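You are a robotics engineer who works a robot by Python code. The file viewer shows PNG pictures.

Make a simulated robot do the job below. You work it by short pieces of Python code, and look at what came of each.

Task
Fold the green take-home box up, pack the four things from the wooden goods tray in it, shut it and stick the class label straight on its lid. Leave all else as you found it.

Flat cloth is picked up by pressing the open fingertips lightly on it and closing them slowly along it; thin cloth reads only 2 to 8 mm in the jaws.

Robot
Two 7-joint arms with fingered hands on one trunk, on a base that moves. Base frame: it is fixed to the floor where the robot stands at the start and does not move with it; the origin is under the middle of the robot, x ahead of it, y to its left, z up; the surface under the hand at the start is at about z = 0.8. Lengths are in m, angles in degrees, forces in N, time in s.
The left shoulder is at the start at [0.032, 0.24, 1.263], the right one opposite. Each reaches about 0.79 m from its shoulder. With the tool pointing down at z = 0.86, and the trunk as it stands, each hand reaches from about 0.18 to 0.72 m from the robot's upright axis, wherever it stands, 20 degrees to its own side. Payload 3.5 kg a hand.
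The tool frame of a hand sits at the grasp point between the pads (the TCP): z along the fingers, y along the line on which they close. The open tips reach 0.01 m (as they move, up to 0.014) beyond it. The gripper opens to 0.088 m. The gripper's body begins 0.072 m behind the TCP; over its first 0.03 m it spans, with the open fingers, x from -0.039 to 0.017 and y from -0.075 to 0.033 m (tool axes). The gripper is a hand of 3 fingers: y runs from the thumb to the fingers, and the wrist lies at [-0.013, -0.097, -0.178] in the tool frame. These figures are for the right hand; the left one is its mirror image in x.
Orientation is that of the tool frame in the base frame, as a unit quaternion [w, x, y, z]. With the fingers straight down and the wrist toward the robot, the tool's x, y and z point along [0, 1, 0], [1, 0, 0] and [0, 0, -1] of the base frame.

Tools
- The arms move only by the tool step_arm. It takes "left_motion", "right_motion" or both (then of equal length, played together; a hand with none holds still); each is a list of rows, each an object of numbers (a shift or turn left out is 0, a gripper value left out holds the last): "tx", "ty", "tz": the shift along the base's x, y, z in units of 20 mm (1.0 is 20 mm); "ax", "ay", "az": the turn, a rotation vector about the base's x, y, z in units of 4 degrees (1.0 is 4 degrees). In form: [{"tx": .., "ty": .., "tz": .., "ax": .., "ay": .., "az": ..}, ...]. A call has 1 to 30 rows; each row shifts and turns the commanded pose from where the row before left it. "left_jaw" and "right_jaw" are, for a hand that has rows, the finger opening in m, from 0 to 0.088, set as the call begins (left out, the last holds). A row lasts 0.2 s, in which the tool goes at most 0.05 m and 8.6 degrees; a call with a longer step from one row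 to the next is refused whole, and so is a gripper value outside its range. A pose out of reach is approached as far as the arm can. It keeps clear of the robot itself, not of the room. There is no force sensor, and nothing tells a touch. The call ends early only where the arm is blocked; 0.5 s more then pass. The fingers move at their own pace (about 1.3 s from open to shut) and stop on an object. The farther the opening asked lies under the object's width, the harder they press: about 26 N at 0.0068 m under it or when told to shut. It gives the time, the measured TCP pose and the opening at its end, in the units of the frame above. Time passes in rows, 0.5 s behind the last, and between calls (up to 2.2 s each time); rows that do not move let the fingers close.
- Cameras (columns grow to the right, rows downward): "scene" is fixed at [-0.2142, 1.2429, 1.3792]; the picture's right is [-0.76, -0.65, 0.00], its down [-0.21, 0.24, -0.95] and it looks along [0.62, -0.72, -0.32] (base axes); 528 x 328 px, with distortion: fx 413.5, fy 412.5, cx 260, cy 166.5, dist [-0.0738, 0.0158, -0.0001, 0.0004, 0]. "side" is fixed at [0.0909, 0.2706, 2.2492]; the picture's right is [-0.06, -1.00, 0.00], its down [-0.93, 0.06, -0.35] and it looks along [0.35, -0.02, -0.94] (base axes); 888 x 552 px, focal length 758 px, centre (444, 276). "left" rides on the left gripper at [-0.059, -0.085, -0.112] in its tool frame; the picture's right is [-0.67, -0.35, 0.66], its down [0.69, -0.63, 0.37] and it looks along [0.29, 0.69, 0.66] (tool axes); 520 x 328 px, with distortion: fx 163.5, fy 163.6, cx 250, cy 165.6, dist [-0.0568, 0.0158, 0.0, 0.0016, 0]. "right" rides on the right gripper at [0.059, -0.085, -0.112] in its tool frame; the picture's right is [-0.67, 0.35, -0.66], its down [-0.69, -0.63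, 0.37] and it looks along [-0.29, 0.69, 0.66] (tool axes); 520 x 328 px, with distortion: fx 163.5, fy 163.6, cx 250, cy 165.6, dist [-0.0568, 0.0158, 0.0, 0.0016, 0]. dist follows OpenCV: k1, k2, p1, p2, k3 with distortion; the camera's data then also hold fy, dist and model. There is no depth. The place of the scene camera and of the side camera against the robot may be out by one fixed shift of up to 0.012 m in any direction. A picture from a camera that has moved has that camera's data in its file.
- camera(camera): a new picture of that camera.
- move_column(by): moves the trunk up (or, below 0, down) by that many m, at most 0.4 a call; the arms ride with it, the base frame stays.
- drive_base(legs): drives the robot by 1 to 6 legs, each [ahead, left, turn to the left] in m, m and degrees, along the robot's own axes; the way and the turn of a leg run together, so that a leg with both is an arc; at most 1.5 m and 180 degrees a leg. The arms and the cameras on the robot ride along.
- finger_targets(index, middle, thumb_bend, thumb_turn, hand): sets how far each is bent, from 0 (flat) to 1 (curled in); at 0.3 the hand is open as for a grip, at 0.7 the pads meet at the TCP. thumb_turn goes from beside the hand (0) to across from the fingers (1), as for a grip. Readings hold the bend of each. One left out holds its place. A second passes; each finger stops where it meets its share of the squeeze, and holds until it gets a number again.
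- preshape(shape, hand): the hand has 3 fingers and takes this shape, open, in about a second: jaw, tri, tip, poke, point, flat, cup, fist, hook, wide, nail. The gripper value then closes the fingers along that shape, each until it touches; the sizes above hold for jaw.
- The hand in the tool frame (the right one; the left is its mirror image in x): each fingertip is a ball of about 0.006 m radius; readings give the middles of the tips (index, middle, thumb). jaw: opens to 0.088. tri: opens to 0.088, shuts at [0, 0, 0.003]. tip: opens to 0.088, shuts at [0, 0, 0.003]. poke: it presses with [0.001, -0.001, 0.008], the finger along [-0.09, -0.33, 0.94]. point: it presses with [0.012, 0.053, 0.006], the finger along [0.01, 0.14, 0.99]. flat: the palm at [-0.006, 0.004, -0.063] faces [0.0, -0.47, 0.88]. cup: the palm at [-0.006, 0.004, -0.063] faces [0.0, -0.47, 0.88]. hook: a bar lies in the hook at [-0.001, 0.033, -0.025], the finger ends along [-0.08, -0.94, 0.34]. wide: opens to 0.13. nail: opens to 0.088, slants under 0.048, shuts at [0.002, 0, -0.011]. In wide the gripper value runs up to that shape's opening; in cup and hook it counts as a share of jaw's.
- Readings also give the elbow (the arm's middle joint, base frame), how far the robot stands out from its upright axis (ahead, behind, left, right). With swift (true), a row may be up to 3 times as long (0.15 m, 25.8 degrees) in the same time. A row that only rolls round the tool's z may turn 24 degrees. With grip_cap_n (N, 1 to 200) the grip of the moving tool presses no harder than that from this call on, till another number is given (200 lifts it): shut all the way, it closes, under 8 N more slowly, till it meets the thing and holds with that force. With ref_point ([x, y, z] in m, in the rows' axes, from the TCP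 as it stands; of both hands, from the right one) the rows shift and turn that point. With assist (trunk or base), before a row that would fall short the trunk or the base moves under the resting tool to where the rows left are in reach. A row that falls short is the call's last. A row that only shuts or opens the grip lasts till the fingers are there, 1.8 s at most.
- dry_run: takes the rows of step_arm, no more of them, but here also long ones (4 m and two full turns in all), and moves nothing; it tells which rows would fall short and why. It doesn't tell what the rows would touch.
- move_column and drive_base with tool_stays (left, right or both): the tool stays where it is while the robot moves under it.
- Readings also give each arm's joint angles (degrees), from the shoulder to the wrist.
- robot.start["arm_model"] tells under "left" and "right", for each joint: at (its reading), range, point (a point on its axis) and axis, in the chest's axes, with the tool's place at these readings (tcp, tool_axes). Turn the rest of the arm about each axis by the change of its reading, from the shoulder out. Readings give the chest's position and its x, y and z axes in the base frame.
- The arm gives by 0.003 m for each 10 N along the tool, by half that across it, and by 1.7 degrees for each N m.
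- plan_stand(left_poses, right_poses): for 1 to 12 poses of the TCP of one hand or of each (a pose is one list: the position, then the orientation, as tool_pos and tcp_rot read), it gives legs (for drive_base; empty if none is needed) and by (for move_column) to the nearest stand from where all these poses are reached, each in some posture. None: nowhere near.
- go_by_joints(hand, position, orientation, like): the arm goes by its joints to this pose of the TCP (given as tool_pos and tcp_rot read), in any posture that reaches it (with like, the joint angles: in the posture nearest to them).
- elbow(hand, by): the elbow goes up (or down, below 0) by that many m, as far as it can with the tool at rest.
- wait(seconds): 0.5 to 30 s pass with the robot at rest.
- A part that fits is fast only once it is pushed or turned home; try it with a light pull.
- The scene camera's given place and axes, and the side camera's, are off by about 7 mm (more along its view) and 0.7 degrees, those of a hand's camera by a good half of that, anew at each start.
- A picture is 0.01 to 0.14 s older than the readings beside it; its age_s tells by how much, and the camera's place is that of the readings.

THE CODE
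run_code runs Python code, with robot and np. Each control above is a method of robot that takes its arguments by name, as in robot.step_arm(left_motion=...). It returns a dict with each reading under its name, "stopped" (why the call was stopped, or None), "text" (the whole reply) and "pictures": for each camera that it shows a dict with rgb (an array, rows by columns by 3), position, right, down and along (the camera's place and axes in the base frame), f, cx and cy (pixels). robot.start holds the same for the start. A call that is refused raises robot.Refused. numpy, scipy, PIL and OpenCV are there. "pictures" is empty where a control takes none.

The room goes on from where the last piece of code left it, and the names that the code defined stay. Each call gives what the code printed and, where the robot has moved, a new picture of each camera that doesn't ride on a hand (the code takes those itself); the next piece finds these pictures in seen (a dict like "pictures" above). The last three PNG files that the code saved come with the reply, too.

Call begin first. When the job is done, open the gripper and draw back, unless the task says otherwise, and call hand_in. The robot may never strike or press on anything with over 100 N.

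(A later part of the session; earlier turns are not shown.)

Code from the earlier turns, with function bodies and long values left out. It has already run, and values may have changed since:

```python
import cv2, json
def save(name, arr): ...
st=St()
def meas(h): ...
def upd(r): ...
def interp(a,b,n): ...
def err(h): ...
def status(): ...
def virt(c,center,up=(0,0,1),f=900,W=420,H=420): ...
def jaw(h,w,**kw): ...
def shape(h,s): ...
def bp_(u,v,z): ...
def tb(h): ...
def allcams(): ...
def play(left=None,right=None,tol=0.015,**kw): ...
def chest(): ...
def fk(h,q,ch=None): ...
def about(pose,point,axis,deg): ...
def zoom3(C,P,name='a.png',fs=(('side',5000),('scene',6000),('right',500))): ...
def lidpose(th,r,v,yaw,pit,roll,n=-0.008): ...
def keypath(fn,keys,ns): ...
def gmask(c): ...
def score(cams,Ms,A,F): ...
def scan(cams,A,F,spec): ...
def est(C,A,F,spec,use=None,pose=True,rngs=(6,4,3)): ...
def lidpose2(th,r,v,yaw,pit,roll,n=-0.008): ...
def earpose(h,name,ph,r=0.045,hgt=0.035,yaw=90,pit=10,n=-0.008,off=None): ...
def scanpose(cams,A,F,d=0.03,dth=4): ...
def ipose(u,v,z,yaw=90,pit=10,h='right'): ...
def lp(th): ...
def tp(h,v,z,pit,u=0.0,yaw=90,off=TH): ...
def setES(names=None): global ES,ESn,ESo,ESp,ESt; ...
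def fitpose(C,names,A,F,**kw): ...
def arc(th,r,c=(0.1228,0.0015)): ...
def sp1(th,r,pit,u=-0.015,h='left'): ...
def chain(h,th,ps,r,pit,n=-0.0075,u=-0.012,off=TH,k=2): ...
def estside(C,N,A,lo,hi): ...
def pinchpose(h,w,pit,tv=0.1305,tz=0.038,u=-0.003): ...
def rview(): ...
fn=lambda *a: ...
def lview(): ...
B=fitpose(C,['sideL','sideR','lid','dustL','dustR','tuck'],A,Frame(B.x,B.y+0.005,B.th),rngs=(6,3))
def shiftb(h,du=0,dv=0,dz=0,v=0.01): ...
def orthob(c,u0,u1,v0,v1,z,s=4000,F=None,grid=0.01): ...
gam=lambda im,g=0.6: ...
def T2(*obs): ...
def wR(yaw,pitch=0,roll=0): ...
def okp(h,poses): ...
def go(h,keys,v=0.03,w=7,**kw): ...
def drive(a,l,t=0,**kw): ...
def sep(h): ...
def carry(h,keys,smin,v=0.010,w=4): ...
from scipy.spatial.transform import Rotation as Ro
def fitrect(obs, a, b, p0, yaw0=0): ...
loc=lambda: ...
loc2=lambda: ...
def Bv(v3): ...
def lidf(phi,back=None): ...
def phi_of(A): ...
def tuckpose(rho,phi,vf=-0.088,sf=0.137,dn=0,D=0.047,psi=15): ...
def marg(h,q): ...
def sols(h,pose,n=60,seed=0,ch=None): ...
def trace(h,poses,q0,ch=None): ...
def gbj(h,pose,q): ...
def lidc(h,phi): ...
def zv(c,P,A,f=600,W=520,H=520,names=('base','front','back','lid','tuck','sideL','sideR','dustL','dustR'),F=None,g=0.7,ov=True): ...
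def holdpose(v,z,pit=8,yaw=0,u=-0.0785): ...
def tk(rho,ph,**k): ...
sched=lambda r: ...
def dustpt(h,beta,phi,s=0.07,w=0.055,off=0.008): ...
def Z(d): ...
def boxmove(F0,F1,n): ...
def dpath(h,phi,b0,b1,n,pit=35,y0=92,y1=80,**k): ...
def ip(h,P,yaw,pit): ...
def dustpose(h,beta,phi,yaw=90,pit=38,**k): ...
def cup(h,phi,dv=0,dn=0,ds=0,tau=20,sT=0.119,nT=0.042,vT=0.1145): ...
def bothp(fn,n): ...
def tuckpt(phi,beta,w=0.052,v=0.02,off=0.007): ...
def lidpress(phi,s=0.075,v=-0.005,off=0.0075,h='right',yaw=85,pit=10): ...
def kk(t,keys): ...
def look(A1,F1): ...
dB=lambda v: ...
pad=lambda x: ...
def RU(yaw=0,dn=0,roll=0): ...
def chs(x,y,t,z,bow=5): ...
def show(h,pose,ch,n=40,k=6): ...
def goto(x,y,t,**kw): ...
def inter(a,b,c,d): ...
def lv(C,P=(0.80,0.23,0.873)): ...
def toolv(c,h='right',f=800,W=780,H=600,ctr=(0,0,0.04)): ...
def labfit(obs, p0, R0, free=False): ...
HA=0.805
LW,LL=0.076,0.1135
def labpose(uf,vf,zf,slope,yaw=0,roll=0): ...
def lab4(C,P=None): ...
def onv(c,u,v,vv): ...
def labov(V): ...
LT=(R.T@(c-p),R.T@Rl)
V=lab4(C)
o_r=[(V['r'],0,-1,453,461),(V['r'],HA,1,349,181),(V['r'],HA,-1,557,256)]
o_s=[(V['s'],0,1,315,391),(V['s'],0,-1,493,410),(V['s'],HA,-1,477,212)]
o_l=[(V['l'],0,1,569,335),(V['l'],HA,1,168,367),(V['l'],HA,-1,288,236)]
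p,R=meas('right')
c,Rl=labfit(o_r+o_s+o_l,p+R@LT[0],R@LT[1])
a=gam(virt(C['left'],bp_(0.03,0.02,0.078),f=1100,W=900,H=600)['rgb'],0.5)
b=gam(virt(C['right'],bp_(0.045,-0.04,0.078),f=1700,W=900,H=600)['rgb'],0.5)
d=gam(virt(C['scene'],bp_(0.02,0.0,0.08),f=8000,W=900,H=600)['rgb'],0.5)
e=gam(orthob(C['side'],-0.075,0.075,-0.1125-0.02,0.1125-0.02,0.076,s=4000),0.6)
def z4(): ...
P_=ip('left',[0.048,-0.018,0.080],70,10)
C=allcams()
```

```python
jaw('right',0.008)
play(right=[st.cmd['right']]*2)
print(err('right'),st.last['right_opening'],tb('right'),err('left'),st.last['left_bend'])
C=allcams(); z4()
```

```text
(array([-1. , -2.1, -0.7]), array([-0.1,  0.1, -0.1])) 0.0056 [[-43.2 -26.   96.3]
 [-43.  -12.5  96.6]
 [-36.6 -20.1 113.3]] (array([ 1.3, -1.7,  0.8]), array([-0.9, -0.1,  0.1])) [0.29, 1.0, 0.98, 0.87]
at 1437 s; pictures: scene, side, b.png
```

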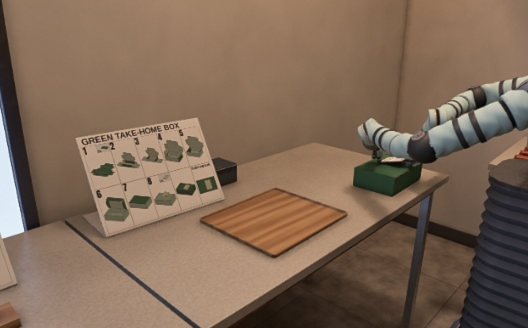

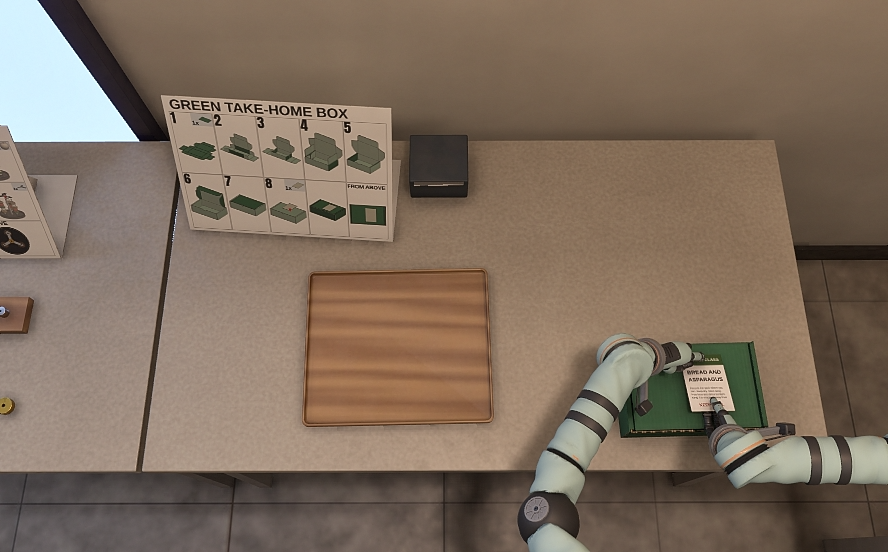

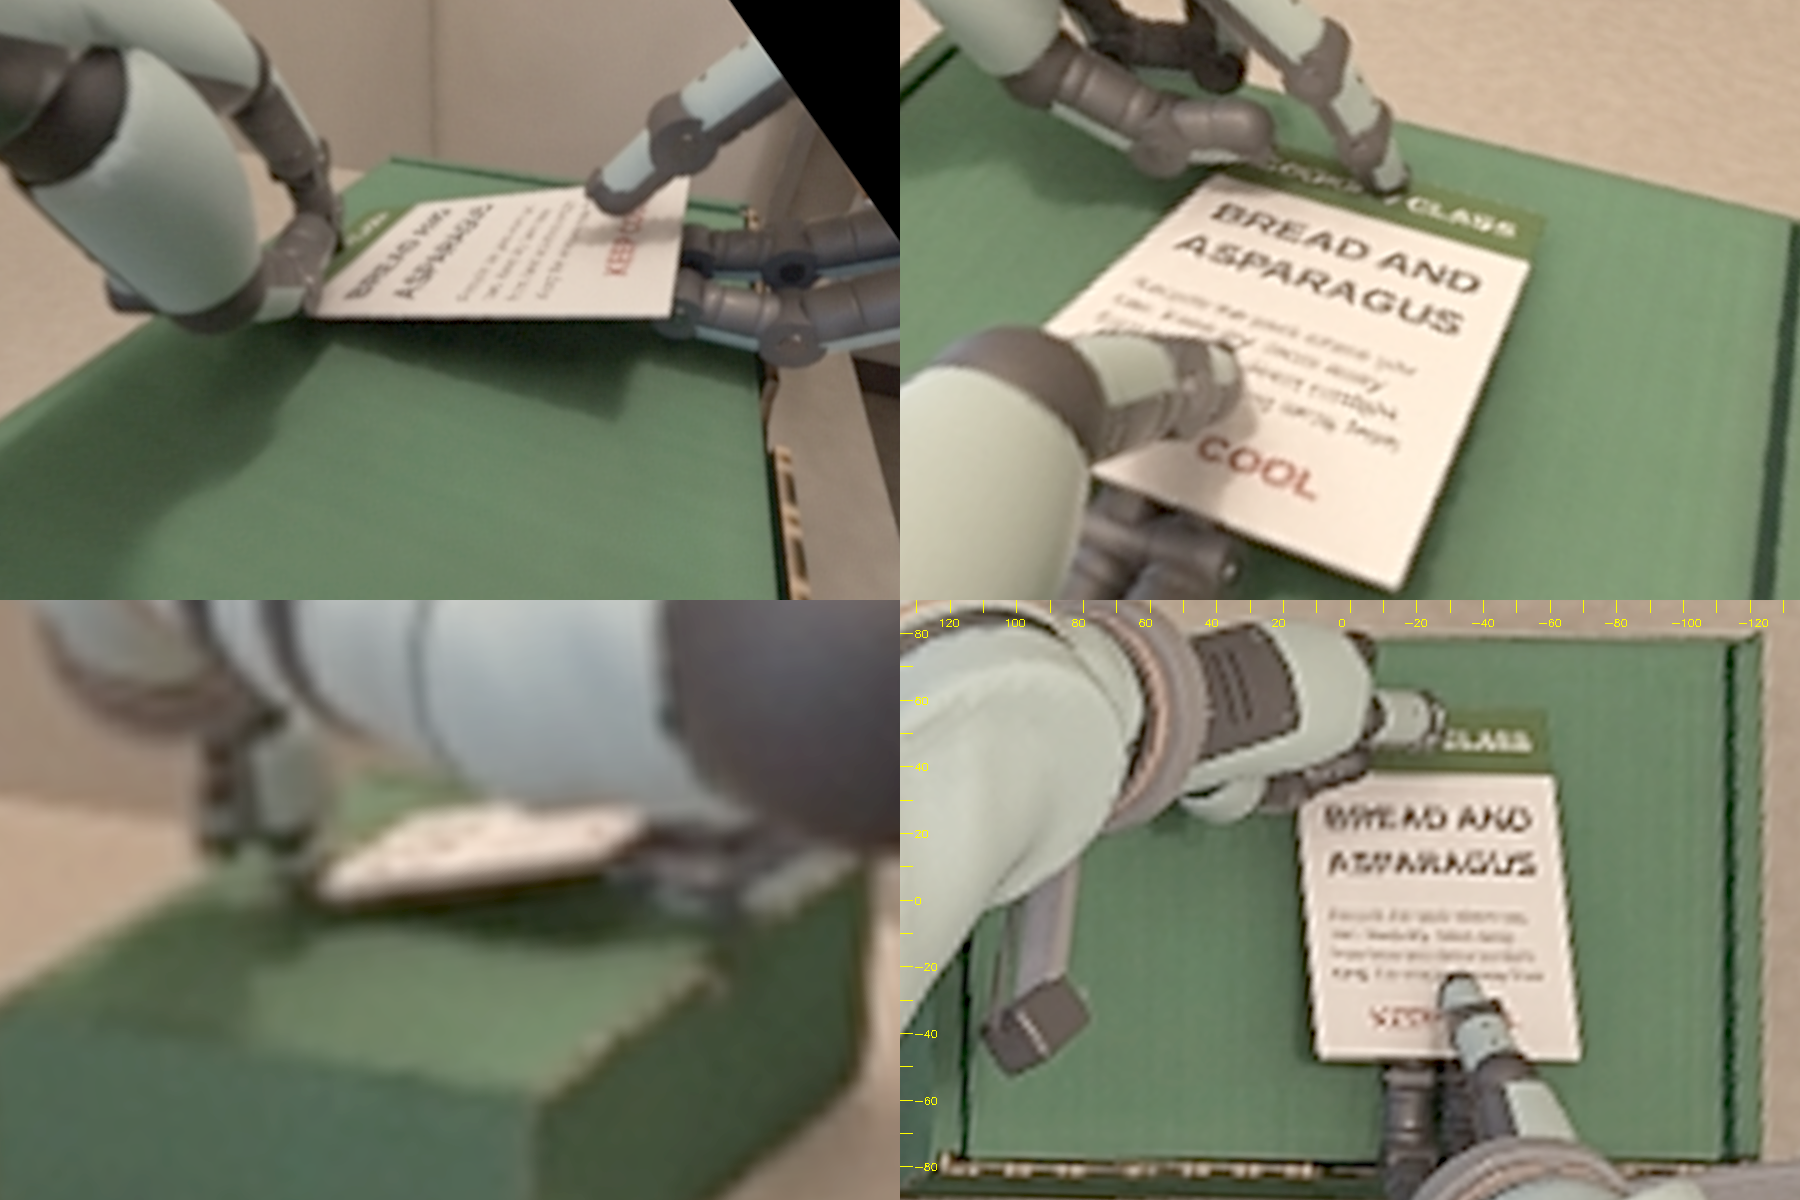

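```python
p,R=st.cmd['right']
Rp=interp((p,R),(p+dB([-0.008,0,-0.002]),R),6)+interp((p+dB([-0.008,0,-0.002]),R),(p+dB([-0.014,0,-0.005]),R),6)+interp((p+dB([-0.014,0,-0.005]),R),(p+dB([-0.028,0,-0.005]),R),12)
Lp=interp(st.cmd['left'],ip('left',[0.048,-0.018,0.0785],70,10),24)
play(right=Rp,left=Lp)
print(err('right'),tb('right'),err('left'),st.last['left_bend'],tb('left')[0])
C=allcams(); z4()
```

```text
(array([-0.9, -1.1, -0. ]), array([-0.1,  0.1, -0.1])) [[-72.4 -24.3  91.9]
 [-72.4 -10.2  91.6]
 [-64.  -17.9 110.1]] (array([ 0. , -1.1, -0.3]), array([-0.8, -0. , -0.2])) [0.29, 1.0, 0.98, 0.87] [ 48.6 -19.2  78.3]
at 1442 s; pictures: scene, side, b.png
```

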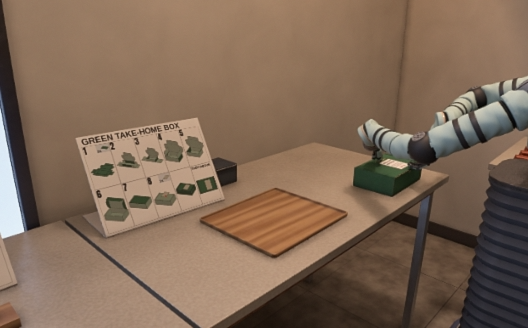

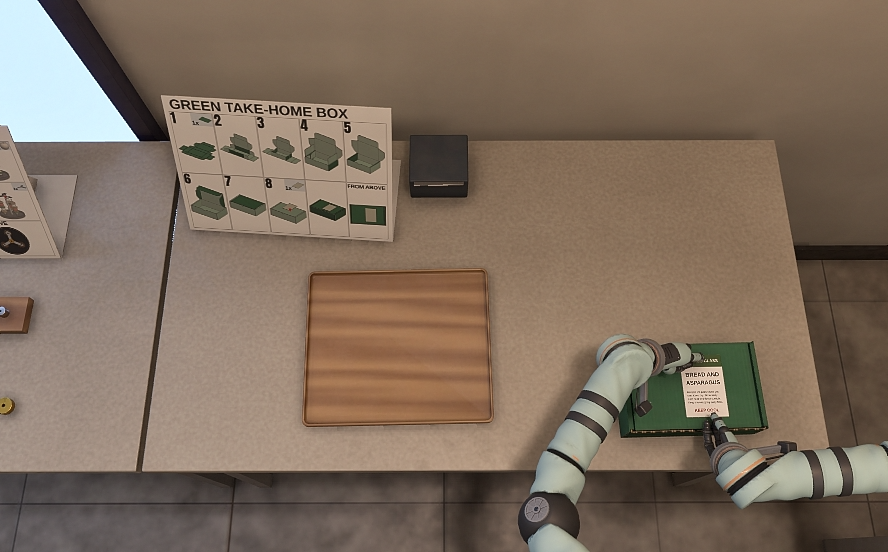

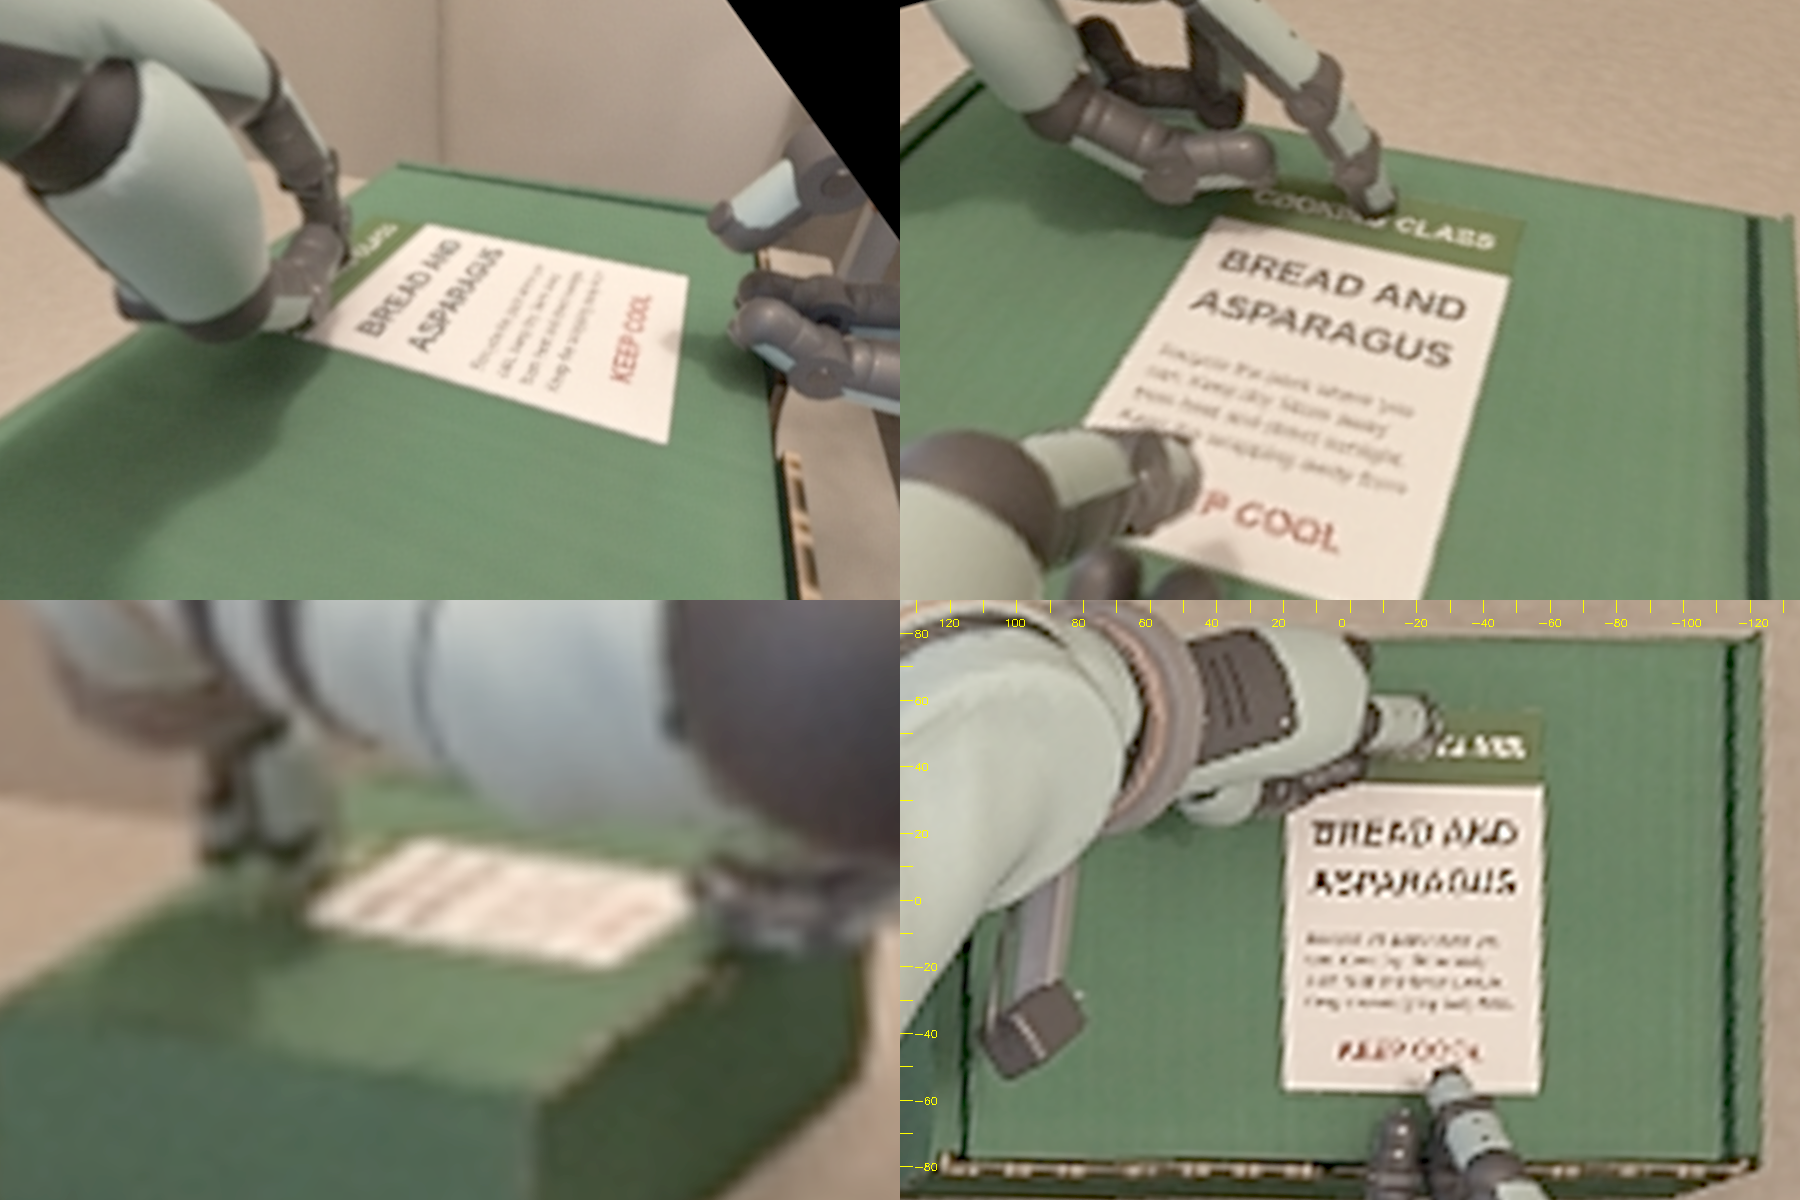

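```python
p,R=st.cmd['right']
go('right',[p+dB([-0.02,0,0.004]),p+dB([-0.04,-0.06,0.05])],v=0.01)
def press(u,v,z0,depth=0.006,hold=5,lift=True,yaw=70,pit=5):
    go('left',[ip('left',[u,v,z0+0.010],yaw,pit)],v=0.012)
    P_=ip('left',[u,v,z0-depth],yaw,pit)
    play(left=interp(st.cmd['left'],ip('left',[u,v,z0+0.002],yaw,pit),2)+interp(ip('left',[u,v,z0+0.002],yaw,pit),P_,5)+[P_]*hold)
    print((u,v),err('left'),st.last['left_bend'][0],tb('left')[0])
    if lift: go('left',[ip('left',[u,v,z0+0.010],yaw,pit)],v=0.004)
P_=ip('left',[0.048,-0.018,0.074],70,10)
play(left=interp(st.cmd['left'],P_,4)+[P_]*5); print(err('left'),st.last['left_bend'][0],tb('left')[0])
go('left',[ip('left',[0.048,-0.018,0.09],70,10)],v=0.004)
press(0.0,-0.018,0.078,lift=False)
C=allcams(); z4()
```

```text
(array([ 0.6, -0.7,  3.7]), array([-1.3, -0.2, -0.3])) 0.28 [ 48.7 -21.   79.5]
(0.0, -0.018) (array([ 1.8, -0.9,  3.7]), array([-1.4, -0. ,  0.1])) 0.27 [  1.8 -20.8  77.8]
at 1452 s; pictures: scene, side, b.png
```

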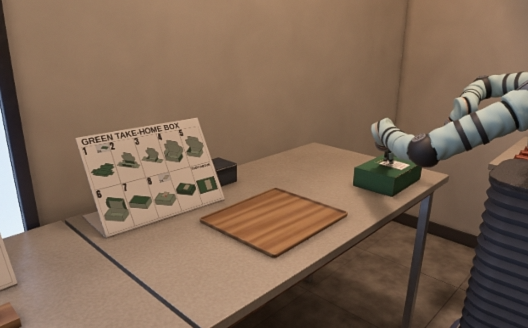

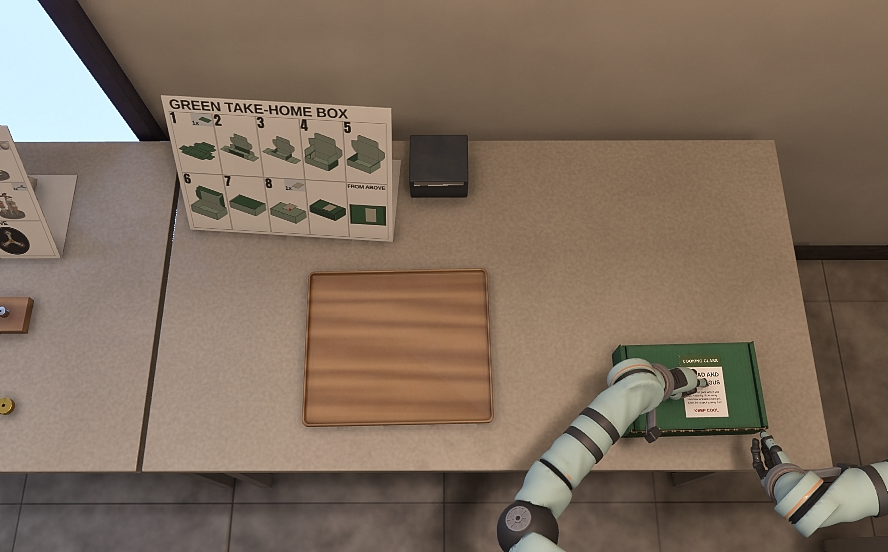

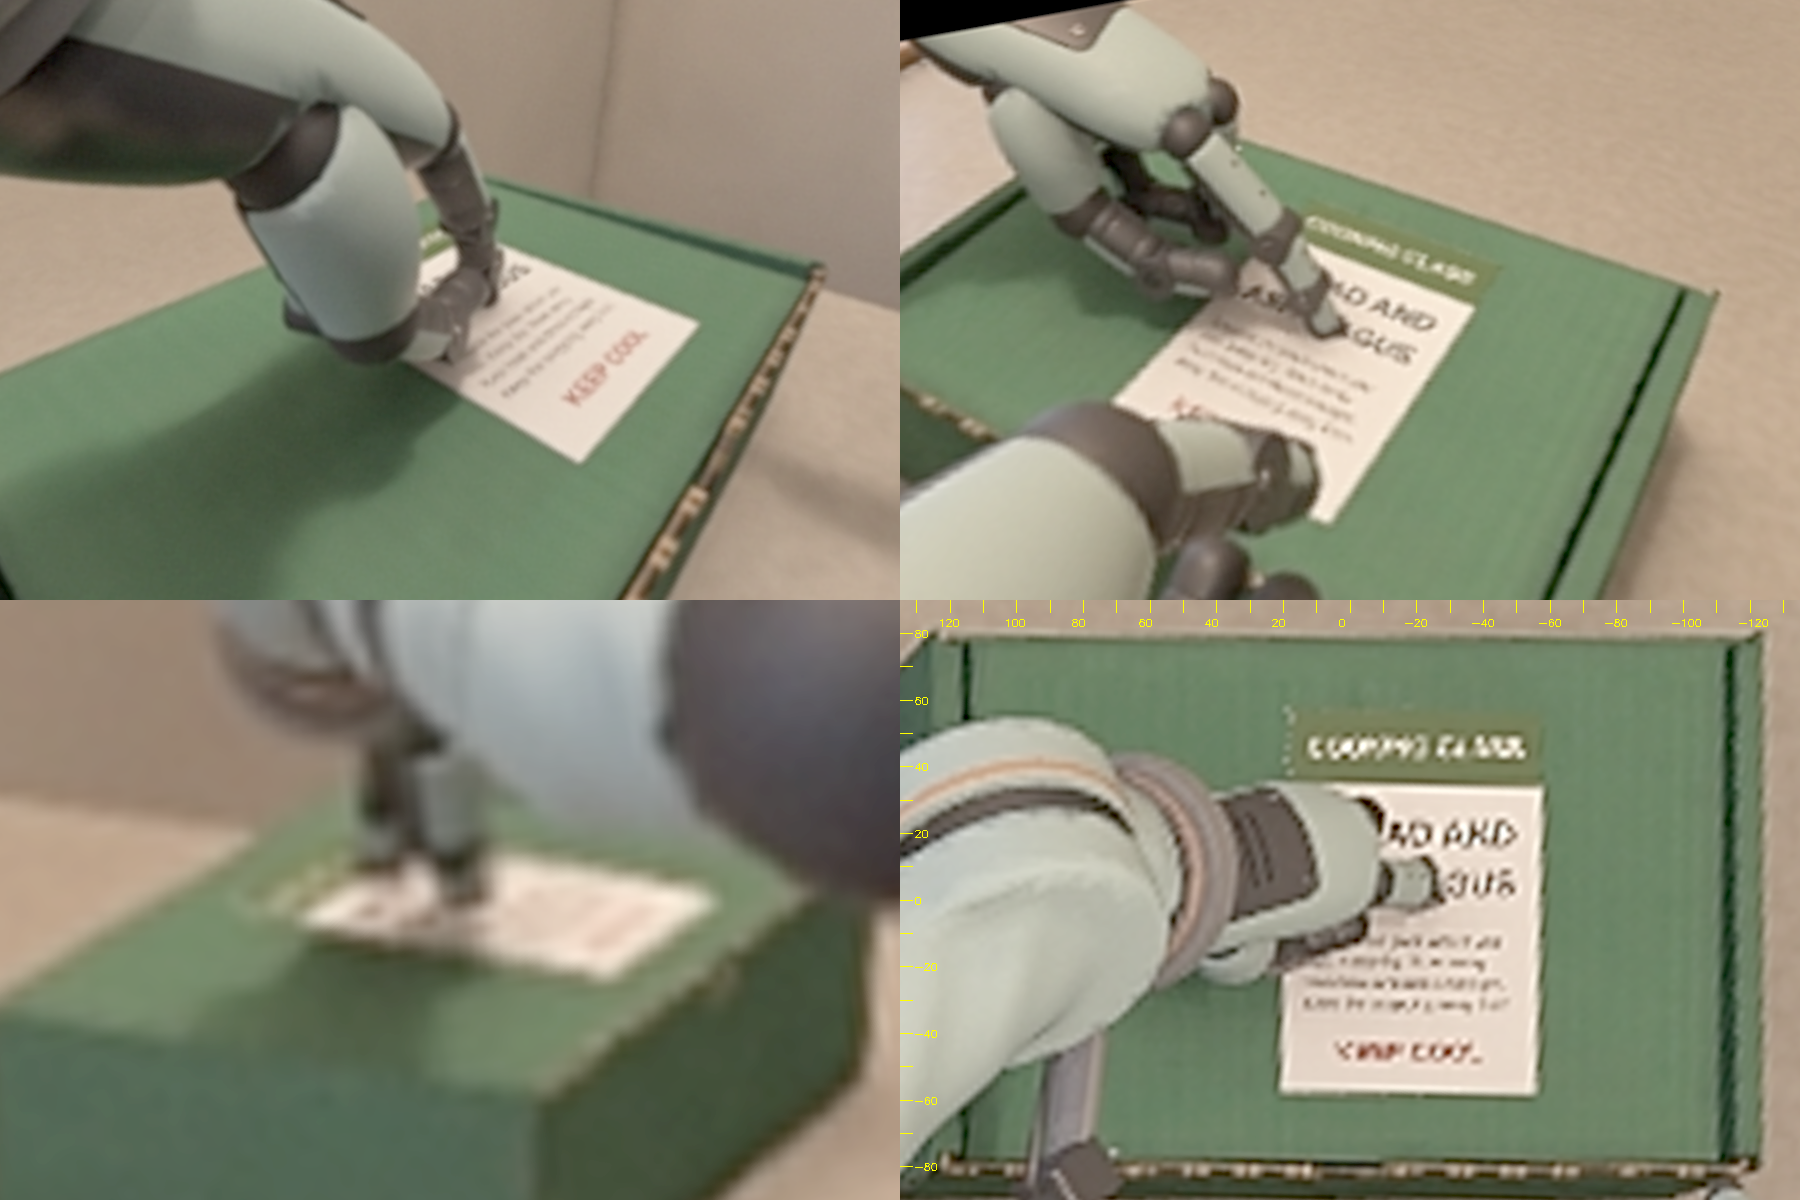

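```python
go('left',[ip('left',[0.0,-0.018,0.088],70,5)],v=0.004)
for u,v in ((0.038,-0.042),(0.038,0.006),(-0.038,0.006),(-0.042,-0.018),(-0.038,-0.042)):
    press(u,v,0.0775+u*0.035,depth=0.006,hold=4)
go('left',[ip('left',[-0.02,0.0,0.11],70,5),ip('left',[0.0,0.09,0.16],70,10)],v=0.015)
C=allcams(); z4()
```

```text
(0.038, -0.042) (array([ 1. , -0.5,  3.7]), array([-1.5, -0. ,  0.2])) 0.27 [ 38.9 -43.9  77.8]
(0.038, 0.006) (array([ 0.5, -1.8,  4.1]), array([-1.4,  0.1, -0. ])) 0.28 [38.3  3.  79.7]
(-0.038, 0.006) (array([ 2.2, -0.2,  4.6]), array([-1.4, -0.1,  0.1])) 0.28 [-35.4   3.6  76.9]
(-0.042, -0.018) (array([1.7, 0.8, 4.4]), array([-1.4, -0.1,  0.1])) 0.28 [-39.4 -19.1  76.6]
(-0.038, -0.042) (array([ 0.1, -1.2,  3.6]), array([-1.4, -0. ,  0.2])) 0.28 [-38.3 -45.5  76. ]
at 1482 s; pictures: scene, side, b.png
```

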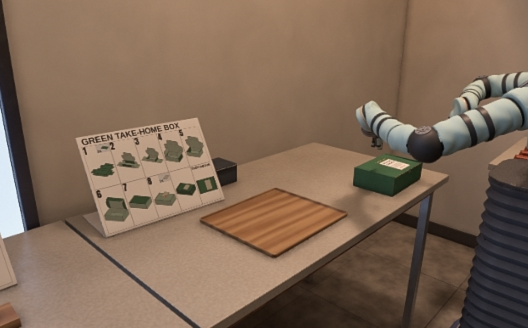

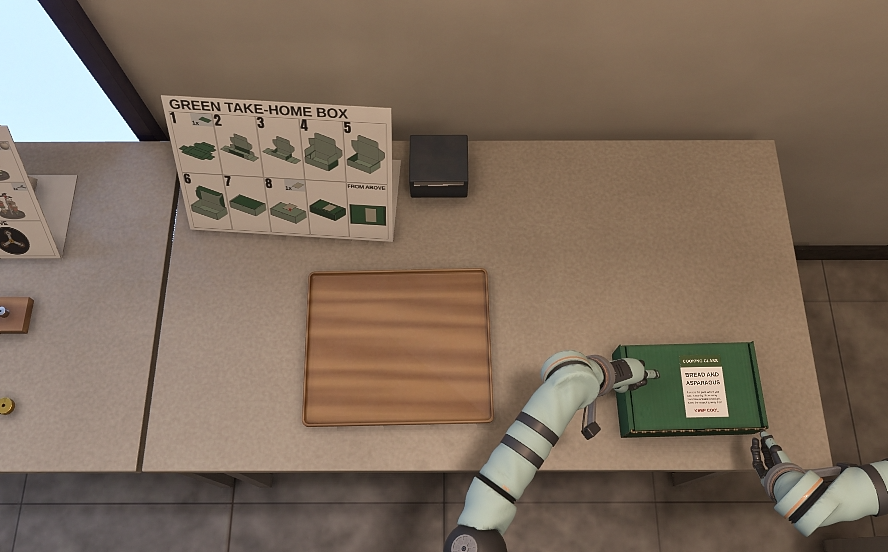

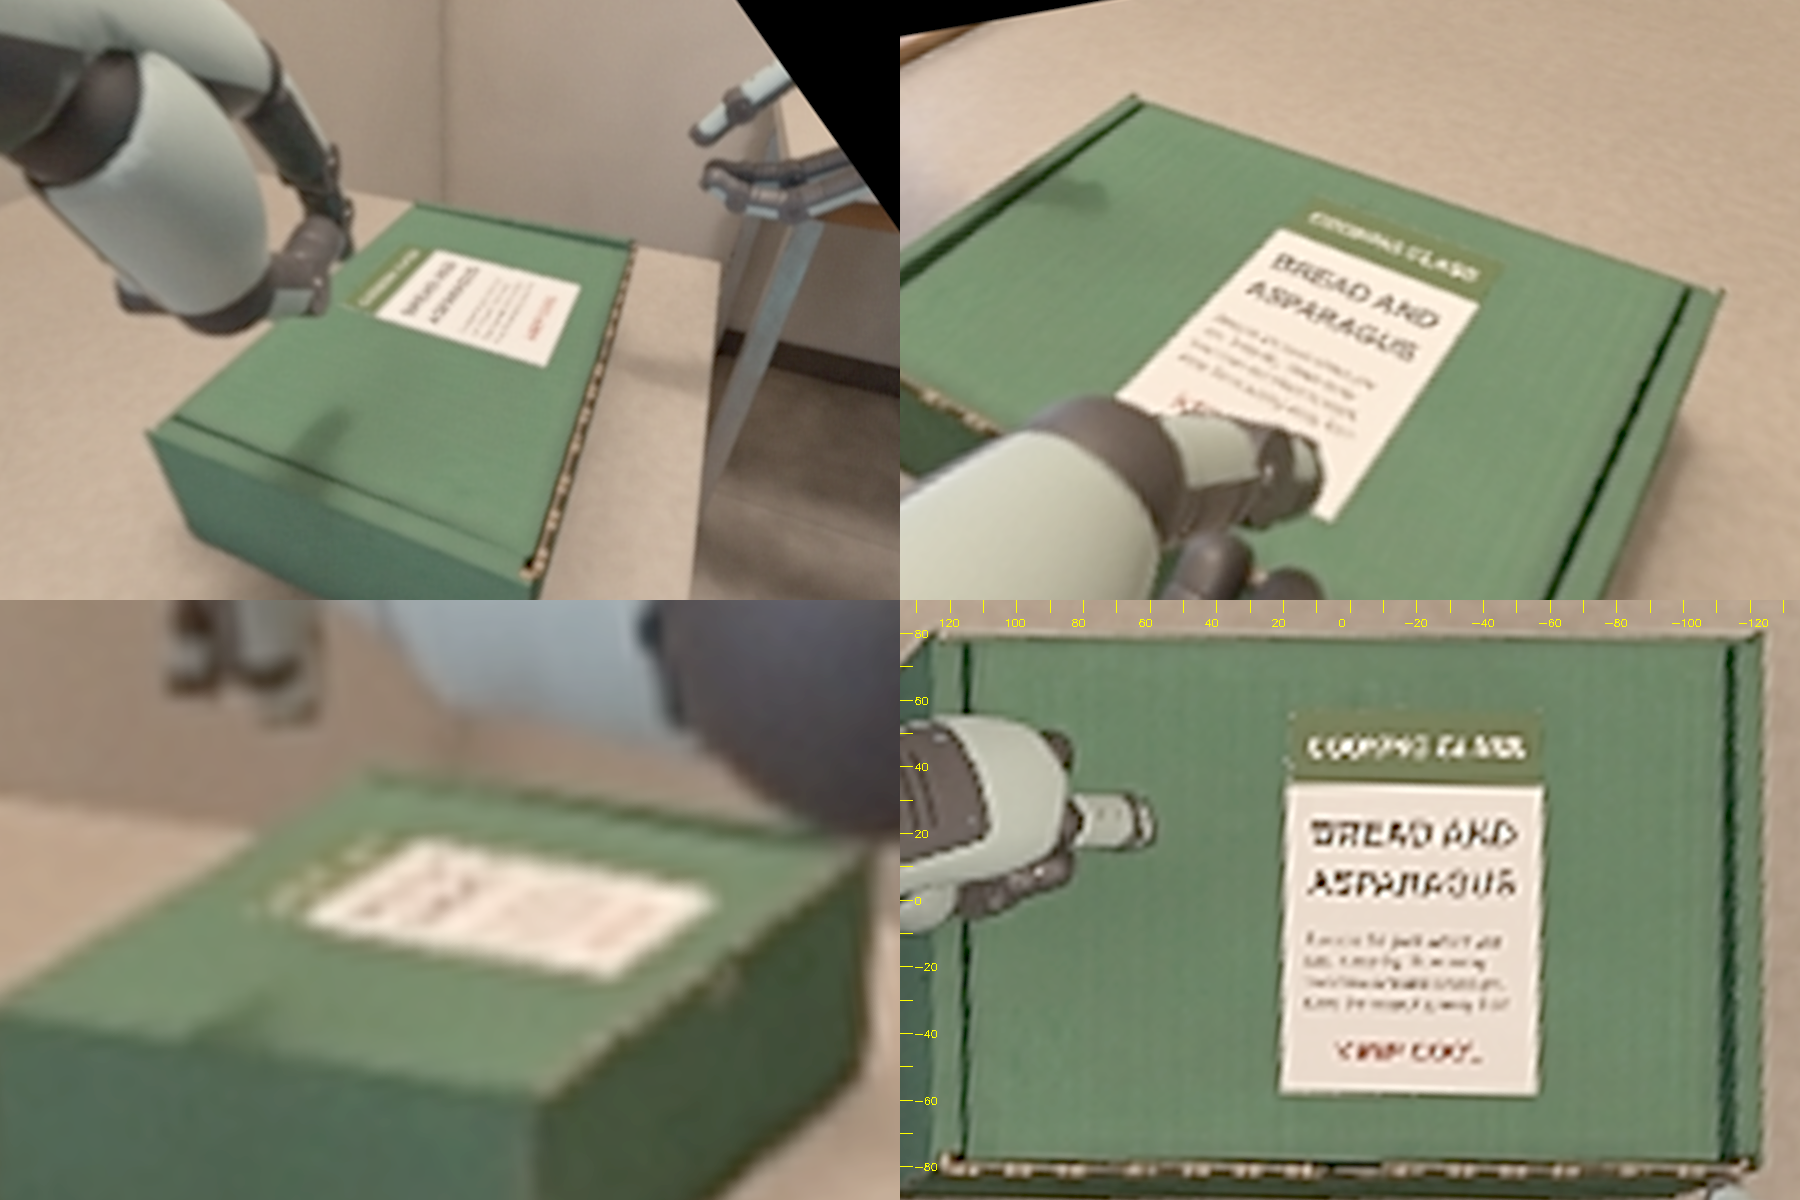

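```python
before=orthob(C['side'],-0.09,0.09,-0.135,0.135,0.073,s=3333.4); beforeR=gam(virt(C['right'],bp_(0.01,-0.025,0.075),f=900,W=900,H=600)['rgb'],0.6)
go('left',[ip('left',[0.0,-0.016,0.10],70,5),ip('left',[0.0,-0.016,0.084],70,5)],v=0.012)
go('left',[ip('left',[0.0,-0.016,0.0758],70,5)],v=0.002); print(err('left'),tb('left')[0])
go('left',[ip('left',[0.008,-0.016,0.0758],70,5)],v=0.001); print(err('left'),tb('left')[0])
go('left',[ip('left',[0.008,-0.016,0.088],70,5)],v=0.004)
go('left',[ip('left',[0.0,0.0,0.11],70,5),ip('left',[0.0,0.09,0.16],70,10)],v=0.015)
C=allcams()
after=orthob(C['side'],-0.09,0.09,-0.135,0.135,0.073,s=3333.4); afterR=gam(virt(C['right'],bp_(0.01,-0.025,0.075),f=900,W=900,H=600)['rgb'],0.6)
save('b.png',np.vstack([np.hstack([gam(before,0.6)[:600,:900],gam(after,0.6)[:600,:900]]),np.hstack([beforeR,afterR])]))
```

```text
(array([ 0.7, -0.3,  1. ]), array([-0.6,  0.1, -0.3])) [  0.4 -18.2  78.2]
(array([ 0.4, -1.5,  1.3]), array([-0.8,  0. , -0.5])) [  8.8 -17.9  77. ]
at 1493 s; pictures: scene, side, b.png
```

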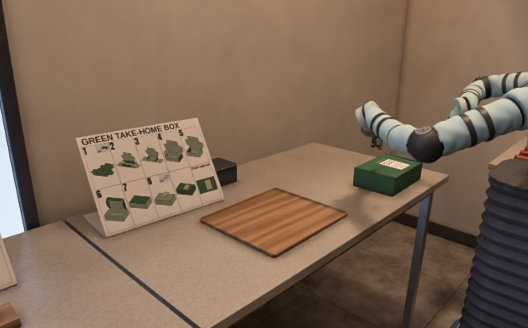

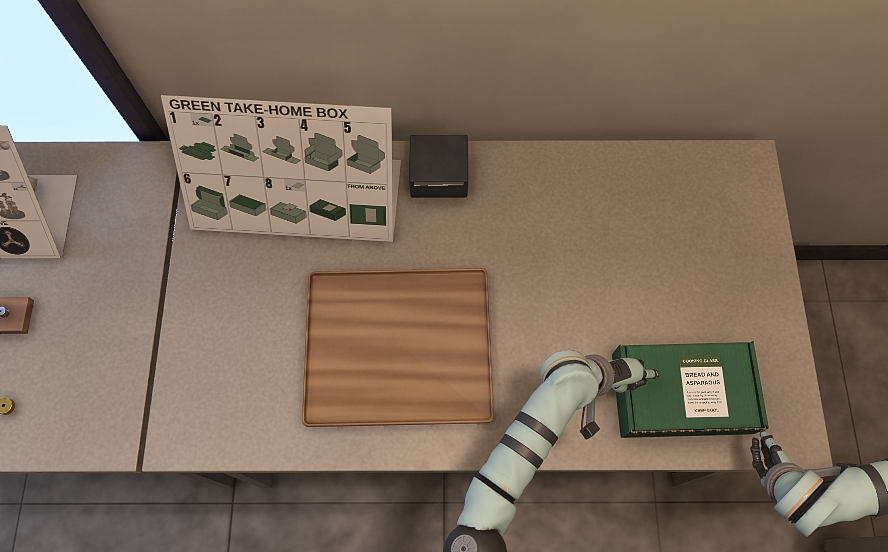

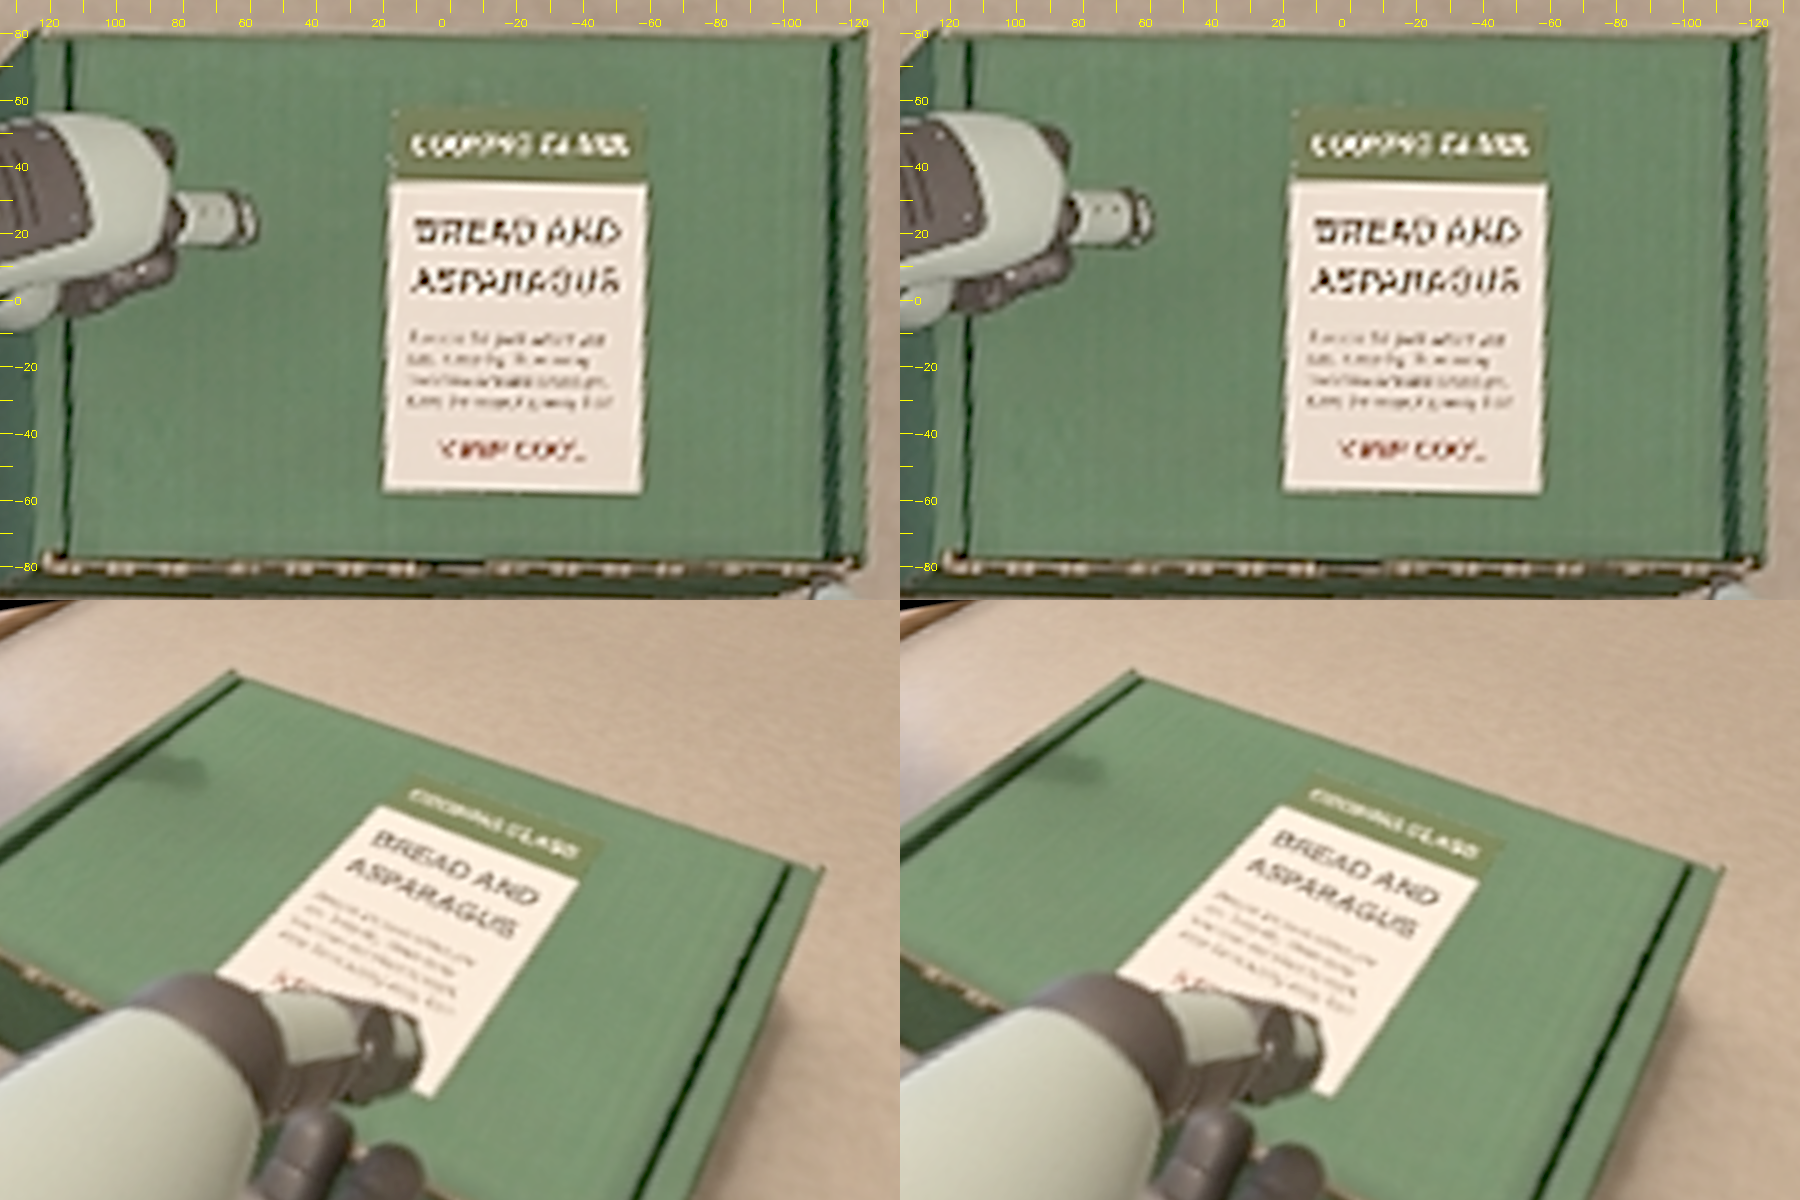

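```python
p,R=st.cmd['right']
go('right',[(p+[0.06,-0.04,0.12],RU(-3,10))],v=0.02)
go('left',[ip('left',[0.02,0.15,0.24],35,25),(np.array([0.39,0.02,1.10]),wR(0,35))],v=0.025)
shape('left','jaw'); jaw('left',0.088,grip_cap_n=200); jaw('right',0.088,grip_cap_n=200)
status()
goto(-0.42,-0.19,-3.4)
r=robot.wait(seconds=10); upd(r)
C=allcams()
s0=robot.start['pictures']['side']['rgb']; s1=C['side']['rgb']
save('b.png',np.vstack([np.hstack([s0,s1]),np.hstack([cv2.absdiff(s0,s1)*2,gam(virt(C['scene'],bp_(0,0,0.04),f=3500,W=888,H=552)['rgb'],0.7)])]))
save('c.png',np.hstack([gam(virt(C['left'],bp_(0,0,0.04),f=900,W=780,H=560)['rgb'],0.7),gam(virt(C['right'],bp_(0,0,0.04),f=900,W=780,H=560)['rgb'],0.7)]))
```

```text
left [0.391  0.0206 1.0985] err [ 1.   0.6 -1.5] [-0.2 -0.2 -0.1] open 0.0826 q [34.2, 48.4, -17.2, 124.9, 37.2, -89.2, 75.4] elb [0.0561, 0.2347, 1.0492]
right [ 0.3089 -0.3173  1.0719] err [ 0.1 -1.4 -0. ] [-0.   0.3 -0.1] open 0.0829 q [82.6, 48.4, -73.5, 126.7, 79.8, -110.7, -49.1] elb [0.1267, -0.5836, 1.2143]
resync left [-0.3 -0.9 -1. ]
resync right [ 0.9 -0.5 -0.7]
base [-0.4137, -0.1965, -3.5] None
at 1520 s; pictures: scene, side, b.png, c.png
```

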